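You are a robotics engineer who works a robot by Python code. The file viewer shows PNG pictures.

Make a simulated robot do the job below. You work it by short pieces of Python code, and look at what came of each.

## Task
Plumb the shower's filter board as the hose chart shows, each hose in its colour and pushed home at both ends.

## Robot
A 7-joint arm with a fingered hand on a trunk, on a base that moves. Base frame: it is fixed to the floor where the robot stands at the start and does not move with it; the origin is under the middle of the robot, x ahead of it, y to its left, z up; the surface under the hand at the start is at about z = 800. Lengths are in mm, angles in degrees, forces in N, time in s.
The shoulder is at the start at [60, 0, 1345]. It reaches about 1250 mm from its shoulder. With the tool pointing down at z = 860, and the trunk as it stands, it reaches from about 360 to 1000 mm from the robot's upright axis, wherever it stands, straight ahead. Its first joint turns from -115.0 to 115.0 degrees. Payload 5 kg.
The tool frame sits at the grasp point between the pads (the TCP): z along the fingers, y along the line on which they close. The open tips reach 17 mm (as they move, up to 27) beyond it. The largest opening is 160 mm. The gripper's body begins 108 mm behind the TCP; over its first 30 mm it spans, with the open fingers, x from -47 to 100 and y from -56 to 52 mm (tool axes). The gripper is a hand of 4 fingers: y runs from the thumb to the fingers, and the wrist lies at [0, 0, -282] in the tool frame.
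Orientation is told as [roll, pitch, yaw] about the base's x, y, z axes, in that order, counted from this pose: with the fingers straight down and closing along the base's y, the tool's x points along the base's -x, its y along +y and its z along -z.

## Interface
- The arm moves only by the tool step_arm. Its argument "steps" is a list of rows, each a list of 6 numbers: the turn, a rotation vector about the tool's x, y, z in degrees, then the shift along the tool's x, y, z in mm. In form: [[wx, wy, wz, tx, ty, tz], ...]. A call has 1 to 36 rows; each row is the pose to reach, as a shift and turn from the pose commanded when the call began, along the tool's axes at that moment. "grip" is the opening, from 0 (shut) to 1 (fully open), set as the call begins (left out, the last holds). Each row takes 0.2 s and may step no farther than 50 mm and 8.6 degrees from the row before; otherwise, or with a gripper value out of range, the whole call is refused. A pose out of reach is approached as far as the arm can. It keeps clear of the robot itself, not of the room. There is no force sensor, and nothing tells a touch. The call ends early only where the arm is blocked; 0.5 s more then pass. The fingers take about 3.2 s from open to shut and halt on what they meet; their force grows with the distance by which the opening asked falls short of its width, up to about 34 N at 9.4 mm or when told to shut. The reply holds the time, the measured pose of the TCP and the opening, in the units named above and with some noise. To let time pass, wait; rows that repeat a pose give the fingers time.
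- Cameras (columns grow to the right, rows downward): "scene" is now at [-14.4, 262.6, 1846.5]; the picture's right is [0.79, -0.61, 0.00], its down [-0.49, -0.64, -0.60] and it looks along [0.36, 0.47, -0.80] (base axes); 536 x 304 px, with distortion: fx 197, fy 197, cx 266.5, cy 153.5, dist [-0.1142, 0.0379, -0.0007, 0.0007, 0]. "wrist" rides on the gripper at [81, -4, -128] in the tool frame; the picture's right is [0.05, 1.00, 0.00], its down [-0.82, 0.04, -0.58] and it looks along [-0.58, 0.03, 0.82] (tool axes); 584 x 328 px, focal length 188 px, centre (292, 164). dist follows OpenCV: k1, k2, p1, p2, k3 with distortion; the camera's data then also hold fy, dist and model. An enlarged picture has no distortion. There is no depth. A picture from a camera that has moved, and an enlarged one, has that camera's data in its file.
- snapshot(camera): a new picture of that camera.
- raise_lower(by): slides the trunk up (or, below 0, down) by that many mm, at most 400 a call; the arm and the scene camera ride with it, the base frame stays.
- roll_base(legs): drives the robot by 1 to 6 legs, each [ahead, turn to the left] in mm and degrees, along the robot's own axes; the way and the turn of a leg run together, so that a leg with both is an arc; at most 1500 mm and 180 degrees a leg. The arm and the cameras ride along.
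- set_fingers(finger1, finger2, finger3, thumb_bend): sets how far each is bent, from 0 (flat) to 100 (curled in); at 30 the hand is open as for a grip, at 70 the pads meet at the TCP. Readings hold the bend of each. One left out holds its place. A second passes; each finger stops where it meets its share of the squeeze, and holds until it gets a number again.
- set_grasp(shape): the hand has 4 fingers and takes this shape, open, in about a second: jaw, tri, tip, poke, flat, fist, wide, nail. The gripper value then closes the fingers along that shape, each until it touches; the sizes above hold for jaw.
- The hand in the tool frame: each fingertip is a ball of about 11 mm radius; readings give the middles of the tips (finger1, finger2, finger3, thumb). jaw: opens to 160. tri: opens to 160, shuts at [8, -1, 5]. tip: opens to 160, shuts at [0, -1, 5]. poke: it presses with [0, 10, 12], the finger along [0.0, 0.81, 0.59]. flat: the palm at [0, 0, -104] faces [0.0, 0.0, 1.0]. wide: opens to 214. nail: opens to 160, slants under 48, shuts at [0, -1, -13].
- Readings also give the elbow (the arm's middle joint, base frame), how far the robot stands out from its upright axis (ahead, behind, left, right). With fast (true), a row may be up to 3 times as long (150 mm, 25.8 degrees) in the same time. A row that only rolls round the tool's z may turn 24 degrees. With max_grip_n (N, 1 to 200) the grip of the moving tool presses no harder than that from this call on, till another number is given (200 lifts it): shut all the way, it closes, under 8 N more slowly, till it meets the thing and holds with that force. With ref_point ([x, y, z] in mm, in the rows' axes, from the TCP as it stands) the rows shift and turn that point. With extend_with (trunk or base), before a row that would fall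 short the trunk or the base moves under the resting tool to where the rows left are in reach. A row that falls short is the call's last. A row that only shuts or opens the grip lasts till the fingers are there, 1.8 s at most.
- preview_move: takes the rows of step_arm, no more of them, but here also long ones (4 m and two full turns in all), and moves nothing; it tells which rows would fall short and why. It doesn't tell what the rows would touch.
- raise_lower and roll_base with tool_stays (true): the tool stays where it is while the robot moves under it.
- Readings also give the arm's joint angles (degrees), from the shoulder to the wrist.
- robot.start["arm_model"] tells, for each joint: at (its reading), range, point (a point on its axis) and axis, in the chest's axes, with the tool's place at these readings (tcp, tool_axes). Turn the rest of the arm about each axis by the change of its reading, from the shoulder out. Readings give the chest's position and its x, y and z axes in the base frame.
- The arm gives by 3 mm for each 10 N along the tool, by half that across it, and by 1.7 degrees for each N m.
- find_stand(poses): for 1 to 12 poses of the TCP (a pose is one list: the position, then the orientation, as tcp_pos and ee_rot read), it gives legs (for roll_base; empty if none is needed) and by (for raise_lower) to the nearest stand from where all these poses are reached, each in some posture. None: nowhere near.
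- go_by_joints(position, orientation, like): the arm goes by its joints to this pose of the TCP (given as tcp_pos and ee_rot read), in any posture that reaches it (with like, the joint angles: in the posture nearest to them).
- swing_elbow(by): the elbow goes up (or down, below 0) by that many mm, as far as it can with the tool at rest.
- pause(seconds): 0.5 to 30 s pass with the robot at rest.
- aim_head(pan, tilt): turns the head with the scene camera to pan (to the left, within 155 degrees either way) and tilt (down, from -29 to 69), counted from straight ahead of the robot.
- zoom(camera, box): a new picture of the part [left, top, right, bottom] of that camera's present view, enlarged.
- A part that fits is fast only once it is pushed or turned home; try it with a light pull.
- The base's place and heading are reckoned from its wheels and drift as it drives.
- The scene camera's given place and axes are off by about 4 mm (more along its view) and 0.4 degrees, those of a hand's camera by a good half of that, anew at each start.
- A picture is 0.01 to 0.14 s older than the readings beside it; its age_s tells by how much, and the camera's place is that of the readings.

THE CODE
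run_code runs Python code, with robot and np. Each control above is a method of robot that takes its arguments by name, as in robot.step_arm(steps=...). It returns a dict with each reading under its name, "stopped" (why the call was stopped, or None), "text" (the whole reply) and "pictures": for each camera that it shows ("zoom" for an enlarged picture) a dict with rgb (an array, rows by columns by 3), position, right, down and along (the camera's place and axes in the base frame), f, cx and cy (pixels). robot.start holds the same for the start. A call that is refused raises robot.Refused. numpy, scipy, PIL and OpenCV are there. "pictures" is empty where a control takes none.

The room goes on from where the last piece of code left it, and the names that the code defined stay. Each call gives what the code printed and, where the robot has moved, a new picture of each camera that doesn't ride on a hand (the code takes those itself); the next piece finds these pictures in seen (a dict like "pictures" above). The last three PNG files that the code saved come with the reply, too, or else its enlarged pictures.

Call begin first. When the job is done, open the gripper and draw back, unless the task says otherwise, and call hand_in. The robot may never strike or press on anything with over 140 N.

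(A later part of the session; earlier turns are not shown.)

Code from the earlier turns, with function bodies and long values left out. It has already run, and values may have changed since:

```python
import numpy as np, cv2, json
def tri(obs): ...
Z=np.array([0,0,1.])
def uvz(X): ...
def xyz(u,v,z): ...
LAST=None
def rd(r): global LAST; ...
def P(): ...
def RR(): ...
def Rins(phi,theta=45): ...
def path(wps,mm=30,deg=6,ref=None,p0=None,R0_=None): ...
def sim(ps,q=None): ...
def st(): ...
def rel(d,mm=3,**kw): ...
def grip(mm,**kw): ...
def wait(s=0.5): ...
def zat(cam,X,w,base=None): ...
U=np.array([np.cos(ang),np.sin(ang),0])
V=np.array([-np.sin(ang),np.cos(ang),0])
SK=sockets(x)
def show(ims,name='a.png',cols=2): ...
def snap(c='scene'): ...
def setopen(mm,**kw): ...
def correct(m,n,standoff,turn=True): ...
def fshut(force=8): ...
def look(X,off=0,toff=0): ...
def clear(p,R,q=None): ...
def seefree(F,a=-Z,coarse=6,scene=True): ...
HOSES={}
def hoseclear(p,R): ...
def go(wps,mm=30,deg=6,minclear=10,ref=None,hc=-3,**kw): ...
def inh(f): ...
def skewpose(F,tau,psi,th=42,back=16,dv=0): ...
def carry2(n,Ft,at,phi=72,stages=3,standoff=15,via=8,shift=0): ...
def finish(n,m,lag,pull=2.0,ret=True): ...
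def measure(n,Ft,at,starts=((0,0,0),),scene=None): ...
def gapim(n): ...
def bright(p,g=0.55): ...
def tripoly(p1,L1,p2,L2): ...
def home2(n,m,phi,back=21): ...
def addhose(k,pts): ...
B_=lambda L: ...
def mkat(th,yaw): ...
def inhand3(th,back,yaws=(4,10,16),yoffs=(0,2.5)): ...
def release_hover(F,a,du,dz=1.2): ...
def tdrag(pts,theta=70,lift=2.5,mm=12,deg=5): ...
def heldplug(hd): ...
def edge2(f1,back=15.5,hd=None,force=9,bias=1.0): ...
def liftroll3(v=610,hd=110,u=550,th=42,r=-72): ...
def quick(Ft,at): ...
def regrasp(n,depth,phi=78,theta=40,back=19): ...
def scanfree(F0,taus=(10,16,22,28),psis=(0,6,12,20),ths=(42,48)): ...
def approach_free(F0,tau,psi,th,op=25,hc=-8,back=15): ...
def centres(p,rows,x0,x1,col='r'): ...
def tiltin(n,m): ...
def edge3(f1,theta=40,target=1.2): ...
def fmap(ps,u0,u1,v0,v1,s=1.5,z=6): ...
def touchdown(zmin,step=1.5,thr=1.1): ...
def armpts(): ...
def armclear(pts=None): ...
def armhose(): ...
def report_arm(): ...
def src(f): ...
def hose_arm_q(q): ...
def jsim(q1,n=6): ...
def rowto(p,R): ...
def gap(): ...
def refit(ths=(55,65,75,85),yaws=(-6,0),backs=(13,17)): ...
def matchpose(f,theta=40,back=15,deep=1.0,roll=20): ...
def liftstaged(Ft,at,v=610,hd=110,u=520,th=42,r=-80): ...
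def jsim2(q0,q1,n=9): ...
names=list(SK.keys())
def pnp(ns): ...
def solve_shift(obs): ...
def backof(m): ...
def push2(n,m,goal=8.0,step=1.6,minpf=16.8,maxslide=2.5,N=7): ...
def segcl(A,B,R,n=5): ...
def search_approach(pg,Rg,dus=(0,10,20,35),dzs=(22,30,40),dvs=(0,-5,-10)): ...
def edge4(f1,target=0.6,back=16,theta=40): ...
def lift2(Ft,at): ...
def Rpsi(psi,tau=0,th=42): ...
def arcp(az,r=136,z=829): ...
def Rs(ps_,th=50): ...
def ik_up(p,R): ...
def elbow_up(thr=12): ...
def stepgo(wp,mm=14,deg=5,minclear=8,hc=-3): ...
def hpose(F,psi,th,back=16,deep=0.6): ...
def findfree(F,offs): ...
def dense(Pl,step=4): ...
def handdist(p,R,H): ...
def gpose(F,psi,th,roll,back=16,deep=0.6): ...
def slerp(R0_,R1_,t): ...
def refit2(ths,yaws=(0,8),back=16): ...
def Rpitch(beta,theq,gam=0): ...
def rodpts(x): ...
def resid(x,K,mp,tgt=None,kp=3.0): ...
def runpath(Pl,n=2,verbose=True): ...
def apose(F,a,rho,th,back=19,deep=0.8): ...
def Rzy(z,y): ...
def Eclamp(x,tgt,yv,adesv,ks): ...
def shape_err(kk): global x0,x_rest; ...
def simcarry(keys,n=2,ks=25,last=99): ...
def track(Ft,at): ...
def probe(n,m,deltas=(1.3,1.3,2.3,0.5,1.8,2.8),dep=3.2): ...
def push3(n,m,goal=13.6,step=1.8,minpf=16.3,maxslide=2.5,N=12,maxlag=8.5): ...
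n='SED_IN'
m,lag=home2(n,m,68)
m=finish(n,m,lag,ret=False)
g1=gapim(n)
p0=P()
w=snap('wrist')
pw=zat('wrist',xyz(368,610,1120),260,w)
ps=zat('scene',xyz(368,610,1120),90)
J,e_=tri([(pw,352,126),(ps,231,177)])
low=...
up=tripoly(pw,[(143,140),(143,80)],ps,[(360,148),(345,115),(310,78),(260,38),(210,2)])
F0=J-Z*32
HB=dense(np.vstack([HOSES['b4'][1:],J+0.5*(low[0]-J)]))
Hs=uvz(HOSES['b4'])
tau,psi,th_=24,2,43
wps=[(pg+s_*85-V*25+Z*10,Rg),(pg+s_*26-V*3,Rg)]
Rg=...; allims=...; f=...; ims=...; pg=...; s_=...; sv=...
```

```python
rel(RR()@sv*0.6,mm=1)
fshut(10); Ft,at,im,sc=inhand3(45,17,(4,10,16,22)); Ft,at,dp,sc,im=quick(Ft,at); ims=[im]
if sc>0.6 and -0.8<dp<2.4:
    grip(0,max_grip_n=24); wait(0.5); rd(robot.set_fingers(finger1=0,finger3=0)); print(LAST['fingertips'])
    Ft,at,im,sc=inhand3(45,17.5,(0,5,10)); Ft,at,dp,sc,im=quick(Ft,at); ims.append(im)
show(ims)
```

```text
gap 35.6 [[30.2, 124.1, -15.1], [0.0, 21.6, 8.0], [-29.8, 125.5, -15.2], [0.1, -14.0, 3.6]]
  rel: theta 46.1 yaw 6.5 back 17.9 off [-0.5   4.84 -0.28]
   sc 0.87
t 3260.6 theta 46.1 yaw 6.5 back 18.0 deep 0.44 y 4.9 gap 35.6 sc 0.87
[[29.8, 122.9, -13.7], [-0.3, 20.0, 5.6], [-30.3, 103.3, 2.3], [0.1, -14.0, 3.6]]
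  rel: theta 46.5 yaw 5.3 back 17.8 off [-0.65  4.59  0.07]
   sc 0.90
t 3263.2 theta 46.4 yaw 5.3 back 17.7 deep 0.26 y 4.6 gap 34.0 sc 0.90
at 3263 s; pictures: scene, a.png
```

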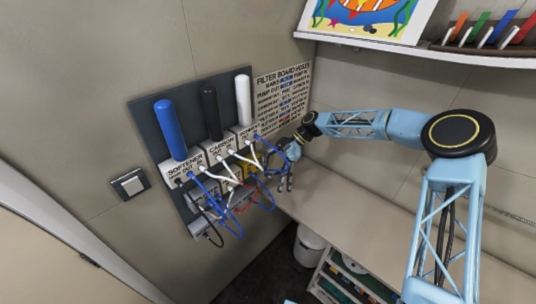

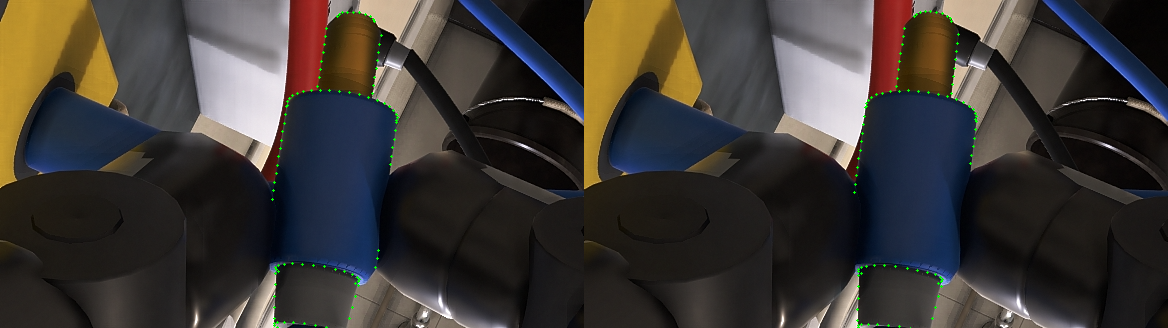

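```python
rd(robot.set_fingers(finger1=0,finger3=0)); print(LAST['fingertips'])
B4=HOSES['b4'].copy(); HOSES['b4']=B4[:4]
n='PUMP_OUT'; phi=76
Ft,at,ims=carry2(n,Ft,at,phi,stages=2,shift=8)
m=measure(n,Ft,at); print(gap()); report_arm(); show(ims+m['ims']+[bright(zat('scene',xyz(370,620,1100),80))])
```

```text
[[30.2, 126.8, -17.2], [-0.3, 20.0, 5.6], [-30.0, 102.3, 1.7], [0.1, -14.0, 3.6]]
  rel: theta 46.1 yaw 4.4 back 17.7 off [-0.64  4.57  0.16]
   sc 0.92
  rel: theta 44.2 yaw 5.0 back 17.5 off [-0.35  4.36 -0.19]
   sc 0.83
tip [  0.12 -14.75  -0.78] tilt u 1.7 z 0.2 sc 0.93/-1.00 Ft [11.96  6.11 17.32] th 45.7  
34.1
[ 375.  649. 1054.] elbow [ 556.  -12. 1146.] hose 228 {'table': 232, 'wall': 255, 'trolley': 279, 'bin': 551, 'row3': 243} None
at 3272 s; pictures: scene, a.png
```

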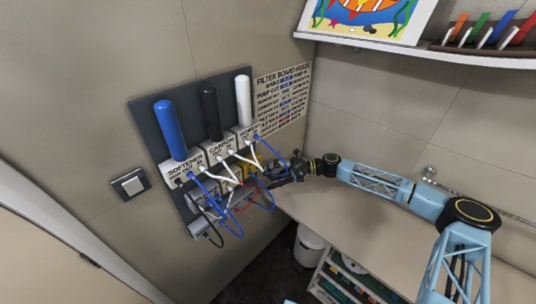

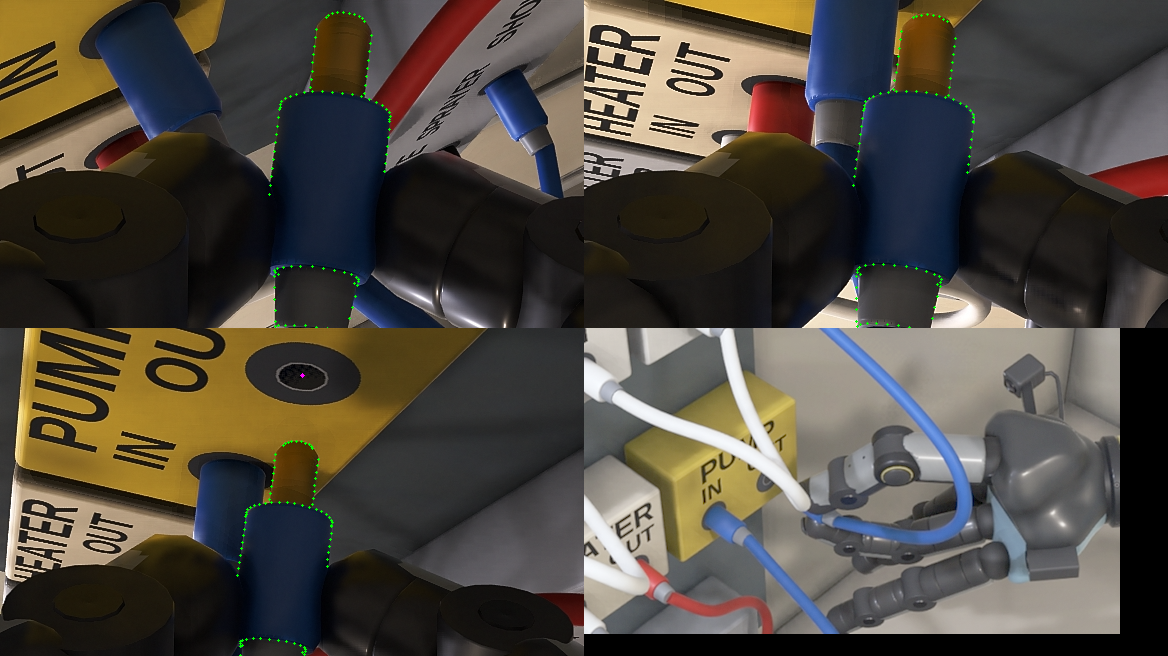

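```python
correct(m,n,2.8); m=measure(n,m['Ft'],m['at'])
m,ok=probe(n,m,deltas=(1.3,1.3,0.4,2.1,0.8,1.7)); print(ok); ims=[gapim(n)]
if ok:
    m,lag=push3(n,m,goal=9.0,N=6,maxlag=5); ims+=[gapim(n)]
show(m['ims']+ims)
```

```text
tip [-0.24 -3.14  1.36] tilt u -1.2 z -0.0 sc 0.90/-1.00 Ft [12.18  6.09 16.56] th 44.6  
tip [ 0.23 -3.24  0.39] tilt u -1.2 z 0.2 sc 0.96/-1.00 Ft [12.21  6.09 16.5 ] th 44.7  
tip [-1.63 -2.86 -0.88] tilt u -1.1 z 0.1 sc 0.89/-1.00 Ft [12.16  6.09 16.62] th 44.8  
tip [-1.76  2.62 -0.47] tilt u -4.9 z -1.9 sc 0.89/-1.00 Ft [11.92  6.31 15.9 ] th 40.6  
  delta 1.3 back 17.0 gap 34.1
True
tip [-2.32  3.28 -0.72] tilt u -4.3 z -1.7 sc 0.88/-1.00 Ft [11.94  6.3  15.85] th 41.2  
   cmd 1.8 lag 2.0 pf 27.5 back 17.0 gap 34.1
tip [-1.16  4.1  -1.13] tilt u -2.0 z -0.6 sc 0.86/-1.00 Ft [12.31  6.   15.16] th 43.7 NO-WRING 
   cmd 3.6 lag 2.9 pf 26.6 back 16.7 gap 34.1
tip [-3.03  5.1  -1.43] tilt u -5.6 z -1.7 sc 0.80/-1.00 Ft [12.11  5.86 14.14] th 39.9  
   cmd 5.4 lag 2.0 pf 23.9 back 15.7 gap 34.1
tip [-2.28  7.6  -0.63] tilt u -1.5 z 0.8 sc 0.94/-1.00 Ft [12.42  5.67 14.58] th 44.5  
   cmd 7.2 lag 1.6 pf 21.7 back 16.3 gap 34.1
tip [-2.13  8.09 -0.49] tilt u -0.7 z 0.4 sc 0.87/-1.00 Ft [12.29  5.9  14.54] th 45.2  
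   cmd 9.0 lag 4.1 pf 22.5 back 16.2 gap 34.1
tip [-2.25  8.48 -0.52] tilt u -2.5 z -0.2 sc 0.82/-1.00 Ft [12.01  5.76 14.37] th 43.3  
   cmd 10.8 lag 5.0 pf 21.5 back 15.9 gap 34.1
at 3286 s; pictures: scene, a.png
```

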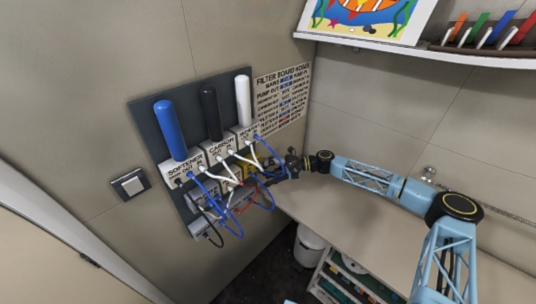

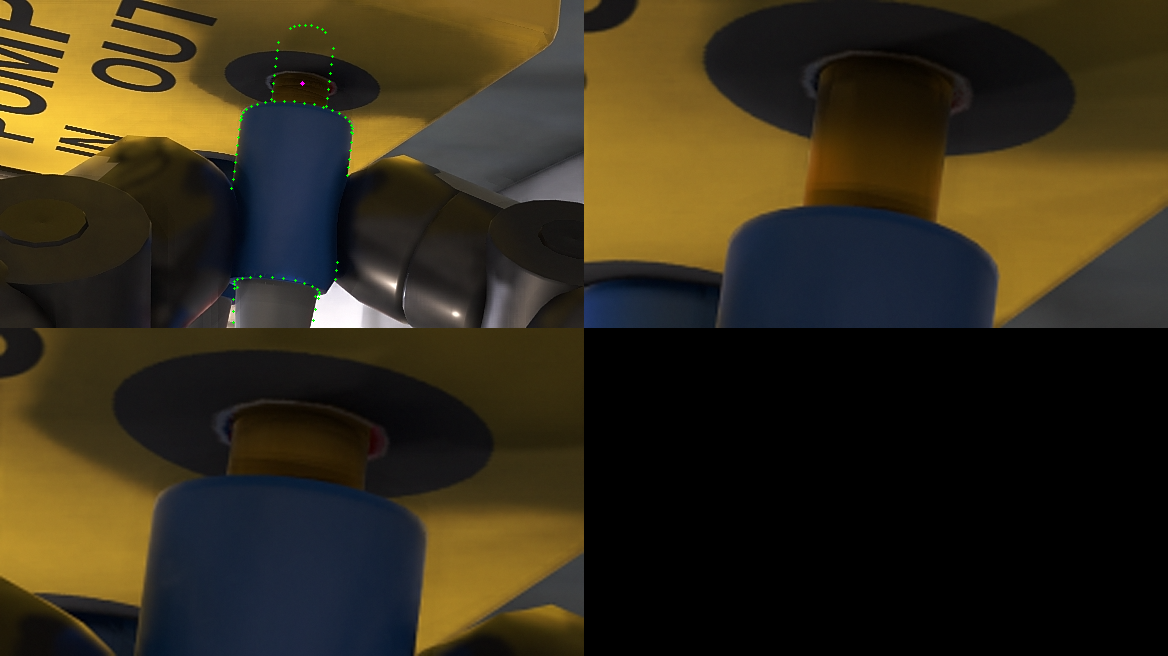

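```python
rel(-V*max(lag-1.0,0),mm=1.2)
m,lag=home2(n,m,76); show(m['ims']+[gapim(n)])
```

```text
tip [-1.39  9.42 -0.34] tilt u 1.4 z -3.7 sc 0.82/-1.00 Ft [13.36 -0.93 23.43] th 40.3  
pinch off [-0.5  -2.56  3.25]
tip [-3.3   9.59 -0.92] tilt u -1.8 z -4.8 sc 0.89/-1.00 Ft [12.44  1.51 19.69] th 37.0  
hard gap 30.9 [[29.8, 126.5, -17.1], [0.4, 14.1, 5.0], [-29.4, 126.1, -16.1], [0.3, -16.8, 3.5]]
tip [-1.83  9.48 -0.55] tilt u 0.2 z -2.2 sc 0.85/-1.00 Ft [12.53  1.58 19.01] th 39.5  
tip [-1.75  9.34 -0.53] tilt u -0.4 z -2.1 sc 0.82/-1.00 Ft [12.45  1.5  18.55] th 39.1  
   cmd 2.3 lag 2.1 pinch-face 23.7
tip [-1.94  9.62 -0.58] tilt u -0.2 z -2.1 sc 0.81/-1.00 Ft [12.31  1.54 18.56] th 39.4  
   cmd 4.6 lag 3.8 pinch-face 23.1
tip [-2.43 10.62 -0.61] tilt u -0.3 z -1.7 sc 0.83/-1.00 Ft [12.34  1.44 18.18] th 39.4  
   cmd 6.9 lag 4.8 pinch-face 21.9
tip [-1.35 12.61 -0.45] tilt u 0.1 z -1.3 sc 0.79/-1.00 Ft [12.51  1.26 17.95] th 39.8  
   cmd 9.2 lag 4.7 pinch-face 19.4
tip [-1.28 14.51 -0.44] tilt u -0.5 z -1.3 sc 0.78/-1.00 Ft [12.44  1.19 17.85] th 39.2  
   cmd 11.5 lag 6.3 pinch-face 18.7
tip [-1.25 14.56 -0.37] tilt u -0.3 z -0.8 sc 0.70/-1.00 Ft [12.45  1.23 17.27] th 39.6  
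   cmd 13.8 lag 8.1 pinch-face 18.3
at 3303 s; pictures: scene, a.png
```

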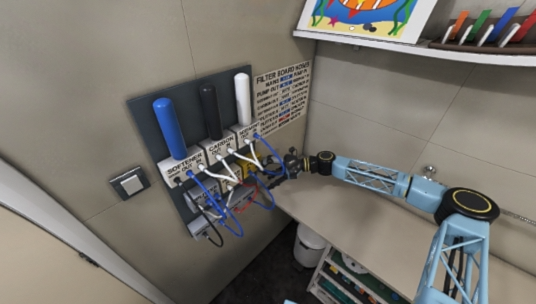

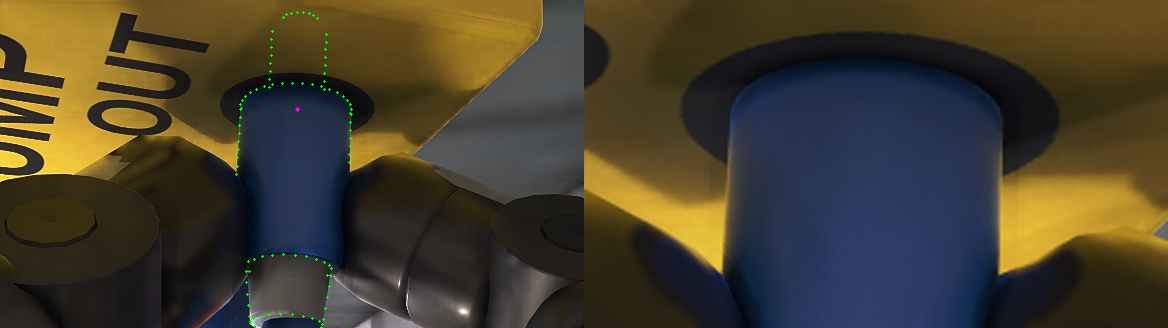

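```python
m=finish(n,m,lag,ret=False); g1=gapim(n)
addhose('b4',[(368,699,1220),(368,667,1220),(368,610,1208),(367,560,1180),(367,545,1145),(369,565,1100),(371,615,1068),(373,667,1050),(373,699,1050)])
p0=P()
go([(p0-V*3+U*5,None),(p0-V*10+U*28+Z*4,None),(p0-V*18+U*65+Z*8,None),(p0-V*50+U*105+Z*10,None)],mm=8,minclear=-15,hc=-12); st(); wait(1.0)
w=snap('wrist'); show([g1,bright(w),bright(zat('scene',xyz(330,640,1100),110))])
```

```text
tip [-1.26 14.61 -0.29] tilt u 0.1 z 0.2 sc 0.72/-1.00 Ft [13.1   0.73 18.16] th 39.9  
tip [-1.29 14.54 -0.31] tilt u 0.2 z -1.5 sc 0.79/-1.00 Ft [13.98 -0.12 18.11] th 39.7  
DEPTH pulled 14.6 released 14.5
uvz [ 477.64  623.64 1060.1 ] q [36.1 83.8 81.2 95.3  1.9 45.9 74.8] elbow [ 549.73  -38.14 1177.8 ] open 25.4 stop None t 3312.1
at 3314 s; pictures: scene, a.png
```

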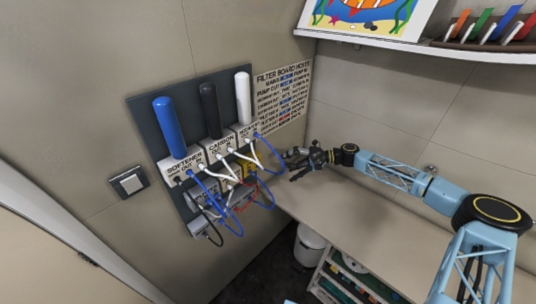

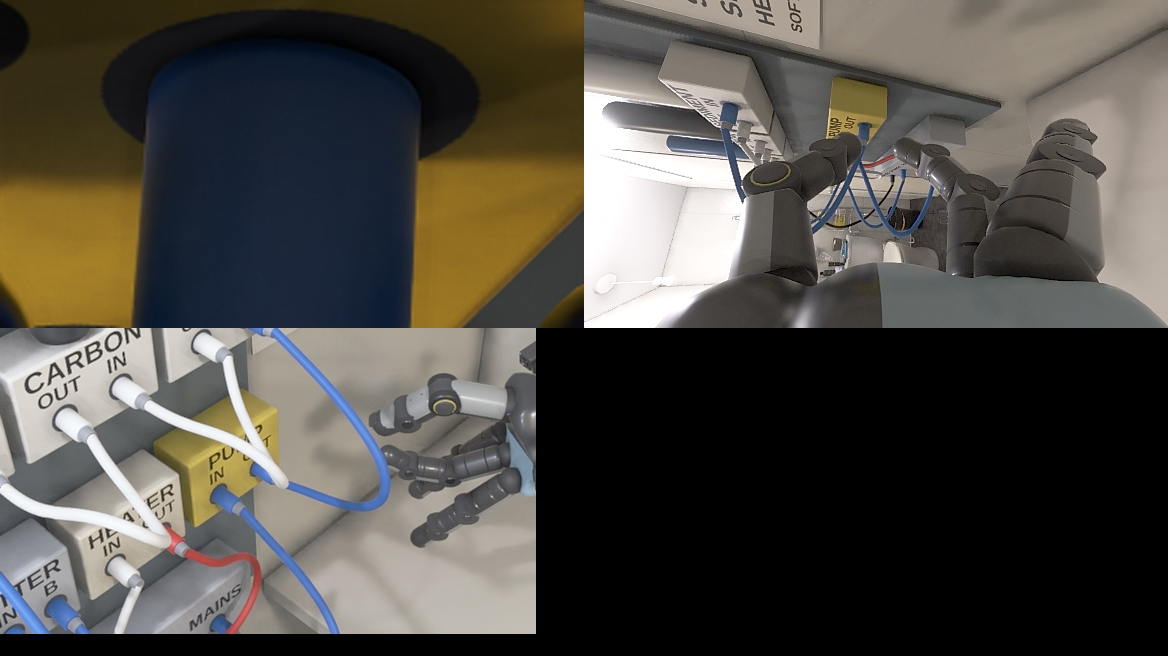

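```python
go([(xyz(520,540,1060),RR()),(xyz(520,400,1050),RR())],mm=20); st(); wait(1.0)
look(xyz(330,699,1180))
c=zat('scene',xyz(560,757,1330),75); b=zat('scene',xyz(200,660,1060),150)
def up2(p): return cv2.resize(bright(p,0.8) if not isinstance(p,np.ndarray) else p,None,fx=1.8,fy=1.8,interpolation=cv2.INTER_CUBIC)
from PIL import Image
Image.fromarray(np.vstack([up2(c),up2(b)])).save('a.png')
```

```text
uvz [ 520.01  401.37 1049.3 ] q [ 58.6  83.7  80.3 104.   -0.2  59.1  71.7] elbow [ 488.84 -220.41 1180.2 ] open 25.4 stop None t 3316.7
at 3319 s; pictures: scene, a.png
```

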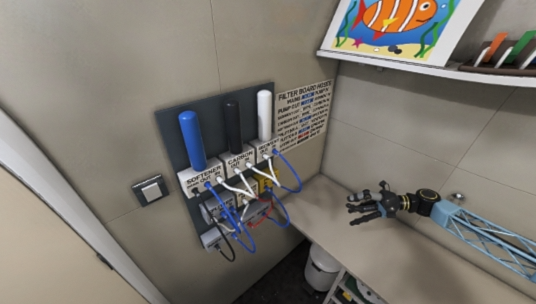

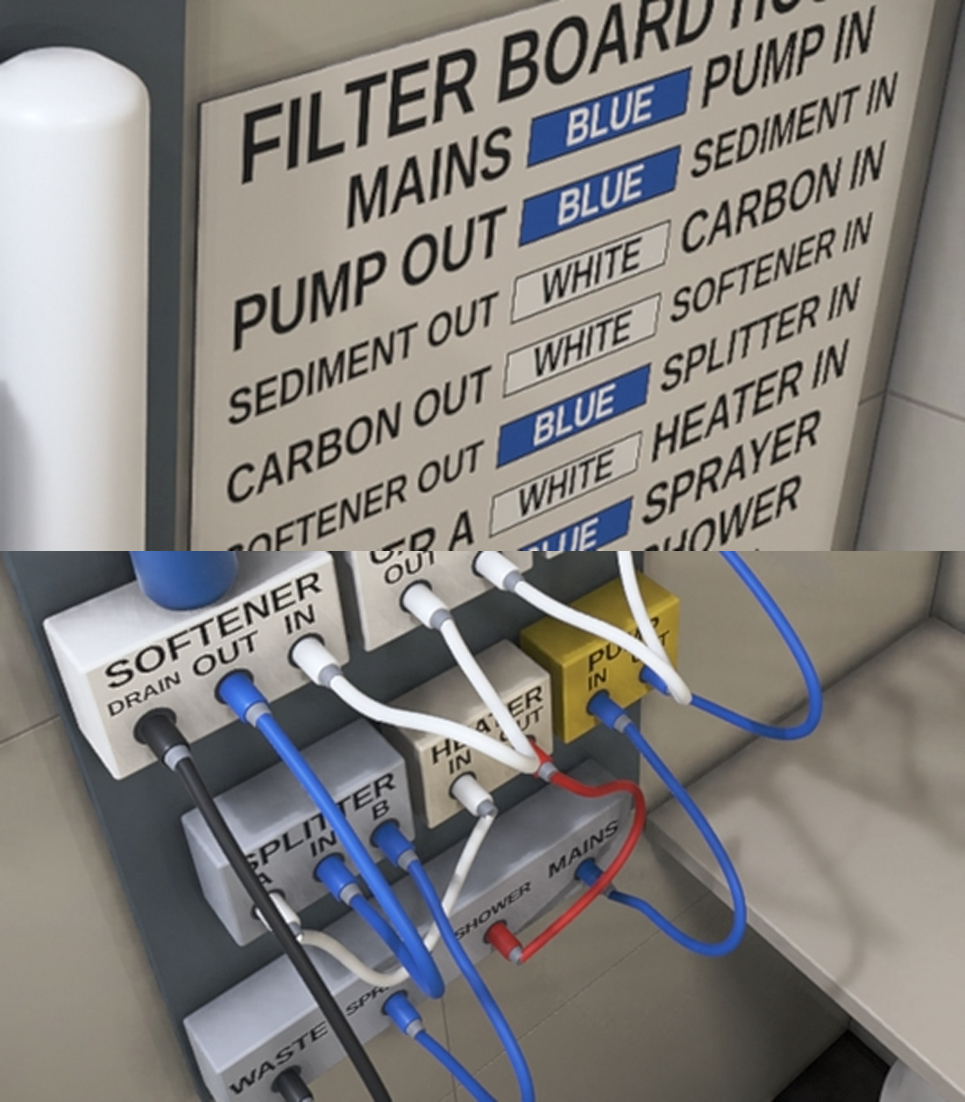

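```python
c2=zat('scene',xyz(560,757,1200),75)
Ri=Rins(90,70); views={}
wps=[(xyz(450,560,1130),Ri),(xyz(440,645,1135),Ri)]; print(sim(path(wps,20,6)),hoseclear(*wps[-1]))
go(wps,mm=18,deg=6,minclear=10,hc=10); wait(0.6)
def tiles(ns):
    w=snap('wrist'); out=[]
    for k in ns:
        X=SK[k]-V*10; d=np.linalg.norm(X-w['position']); p=zat('wrist',X,max(188*85/d,24),w)
        im=bright(p,0.7).copy(); h_,w_=im.shape[:2]; im=np.ascontiguousarray(cv2.resize(im[:,w_//2-h_*6//10:w_//2+h_*6//10],(300,250))); cv2.putText(im,k,(4,16),0,0.55,(255,255,0),2); out.append(im)
    return out
def sheet(ts,cols,name):
    while len(ts)%cols: ts.append(np.zeros_like(ts[0]))
    Image.fromarray(np.vstack([np.hstack(ts[i:i+cols]) for i in range(0,len(ts),cols)])).save(name)
t1=tiles(names[:14]); sheet(t1,5,'b.png'); show([bright(c2,0.8)],cols=1)
```

```text
(array([18.35, 83.02, 80.13, 70.43, 10.53, 85.  , 83.12]), np.float64(1.787001159526637e-05), (46.3, 'row2', 14)) (68.4, 'b4', 6, 6)
at 3323 s; pictures: scene, b.png, a.png
```

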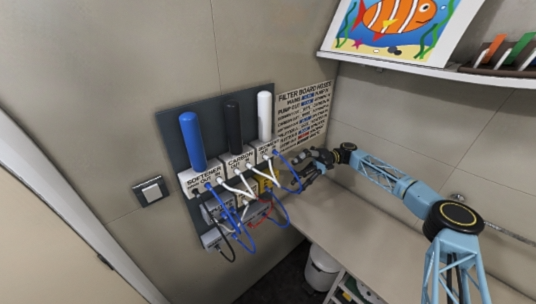

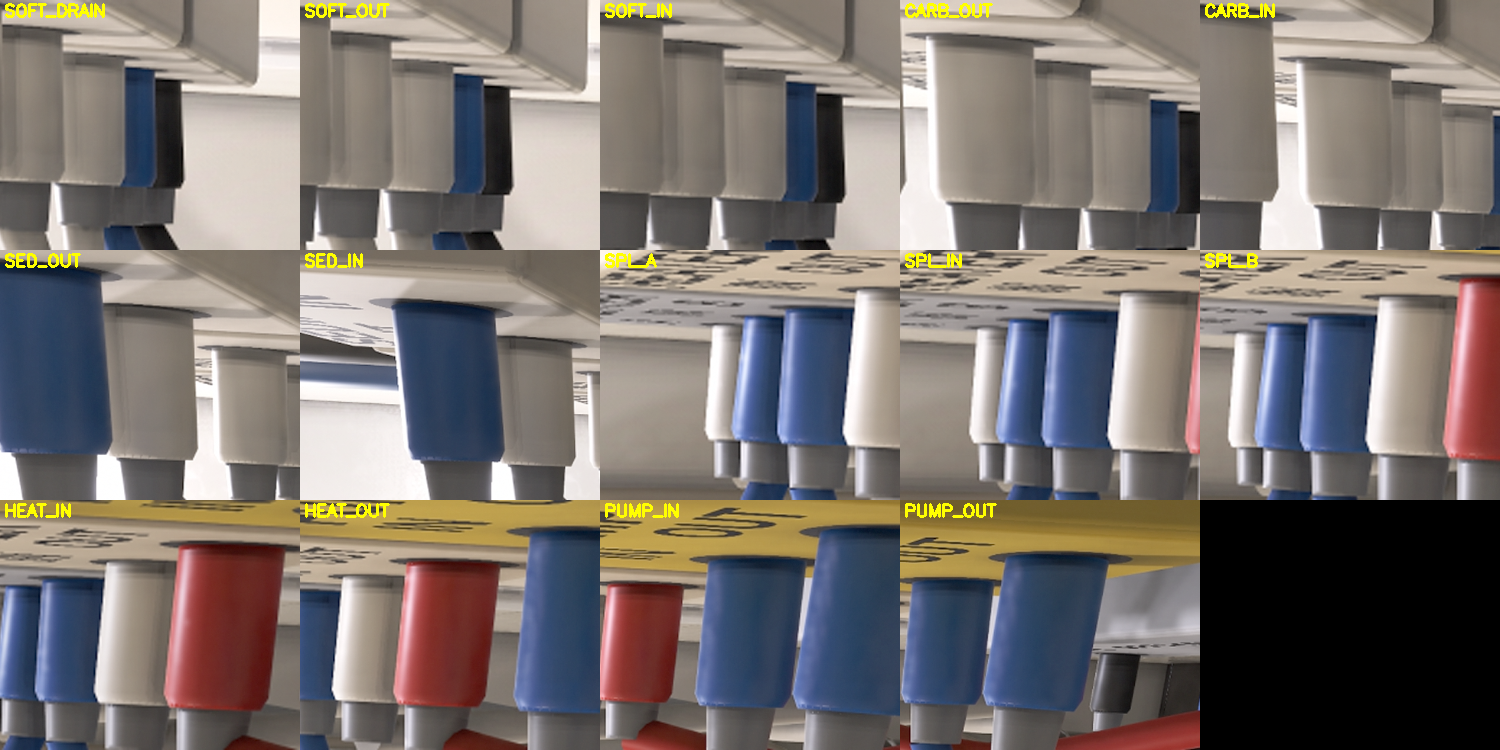

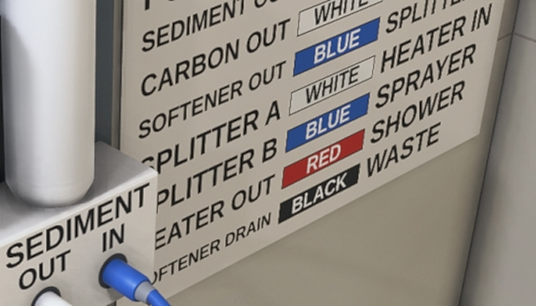

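```python
wps=[(xyz(445,645,985),Ri)]; print(sim(path(wps,20,6)),hoseclear(*wps[-1]))
go(wps,mm=18,deg=6,minclear=10,hc=10); wait(0.6)
sheet(tiles(names[14:]),4,'b.png')
```

```text
(array([16.75, 93.31, 76.17, 66.48,  3.45, 86.14, 75.97]), np.float64(1.9940748024565482e-05), (46.6, 'row2', 14)) (60.1, 'b4', 7, 11)
at 3327 s; pictures: scene, b.png
```

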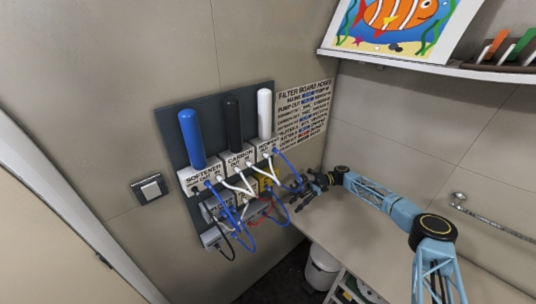

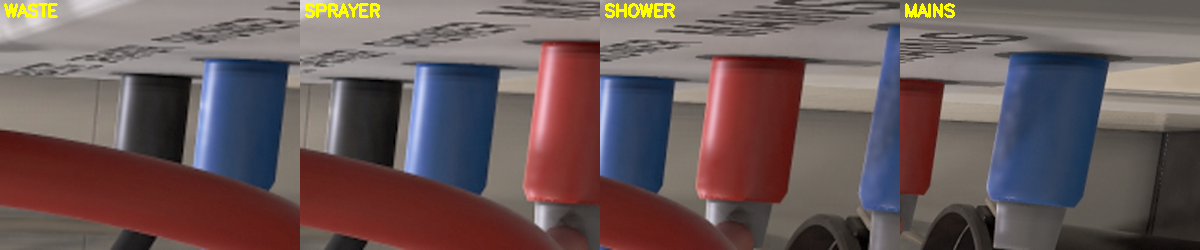

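```python
r=go([(xyz(480,560,1020),RR()),(xyz(500,380,1080),Rins(80,50))],mm=20)
print(type(r))
r=robot.pause(seconds=0.5)
print(r['text'])
```

```text
<class 'dict'>
clock: 3331.7
tcp_pos: [398.3, 484.6, 1080.7]
ee_rot: [-82.6, 6.2, -116.4]
opening: 25.4
shape: tip
bend: [1.0, 64.0, 0.0, 64.0]
fingertips: [[29.9, 125.3, -15.3], [-0.2, 22.6, 5.6], [-29.7, 125.1, -15.2], [0.2, -26.4, 3.6]]
joint angles: [56.6, 81.5, 81.1, 100.9, 2.3, 71.3, 75.3]
elbow: [529.2, -86.2, 1195.2]
trunk travel left (down, up): [-480.0, 510.0]
robot x, y, heading: [1.8, 0.1, 37.7]
stands out: [787.0, 310.0, 359.0, 480.0]
chest position: [1.0, -0.3, 1126.5]
chest axes: [[0.7934, 0.6087, -0.0001], [-0.6087, 0.7934, 0.0001], [0.0001, 0.0, 1.0]]
head pan, tilt: [24.8, 34.4]
at 3332 s; pictures: scene
```

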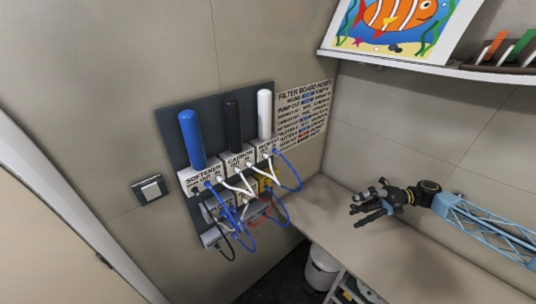

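```python
r=robot.step_arm(steps=[[0,0,0,0,0,0]]*10,grip=1.0)
r=robot.pause(seconds=3)
print(r['text'])
z=robot.zoom(camera='scene',box=[150,70,340,270])
from PIL import Image
Image.fromarray(np.asarray(z['pictures']['zoom']['rgb']).astype('uint8')).save('final_zoom.png')
w=robot.snapshot(camera='wrist')
Image.fromarray(np.asarray(w['pictures']['wrist']['rgb']).astype('uint8')).save('final_wrist.png')
```

```text
clock: 3338.9
tcp_pos: [398.3, 484.7, 1080.8]
ee_rot: [-82.6, 6.2, -116.4]
opening: 159.4
shape: tip
bend: [1.0, 30.0, 0.0, 30.0]
fingertips: [[29.9, 125.3, -15.3], [0.0, 89.7, 7.0], [-29.7, 125.1, -15.2], [0.0, -92.5, 2.9]]
joint angles: [56.6, 81.5, 81.1, 100.9, 2.3, 71.3, 75.3]
elbow: [529.2, -86.2, 1195.2]
trunk travel left (down, up): [-480.0, 510.0]
robot x, y, heading: [1.8, 0.1, 37.7]
stands out: [787.0, 310.0, 359.0, 480.0]
chest position: [1.0, -0.3, 1126.5]
chest axes: [[0.7934, 0.6087, -0.0001], [-0.6087, 0.7934, 0.0001], [0.0001, 0.0, 1.0]]
head pan, tilt: [24.8, 34.4]
at 3339 s; pictures: scene, final_zoom.png, final_wrist.png
```

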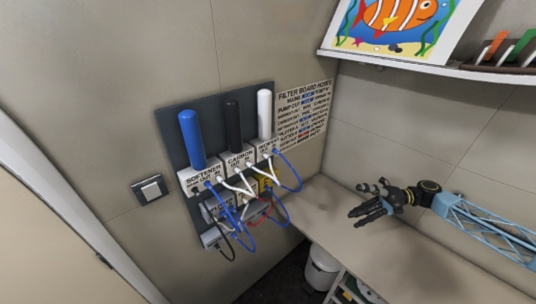

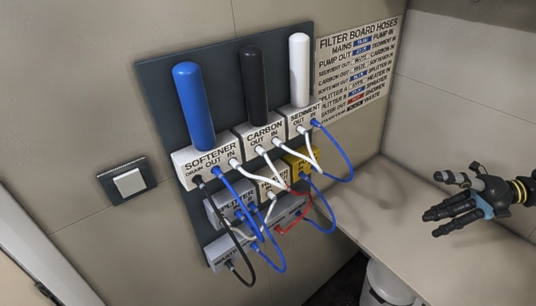

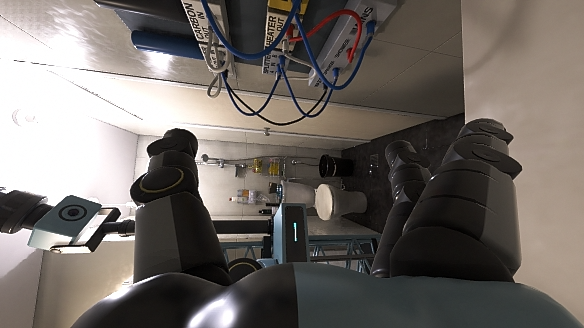

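Request:
hand_in()

```text
Handed in.
```

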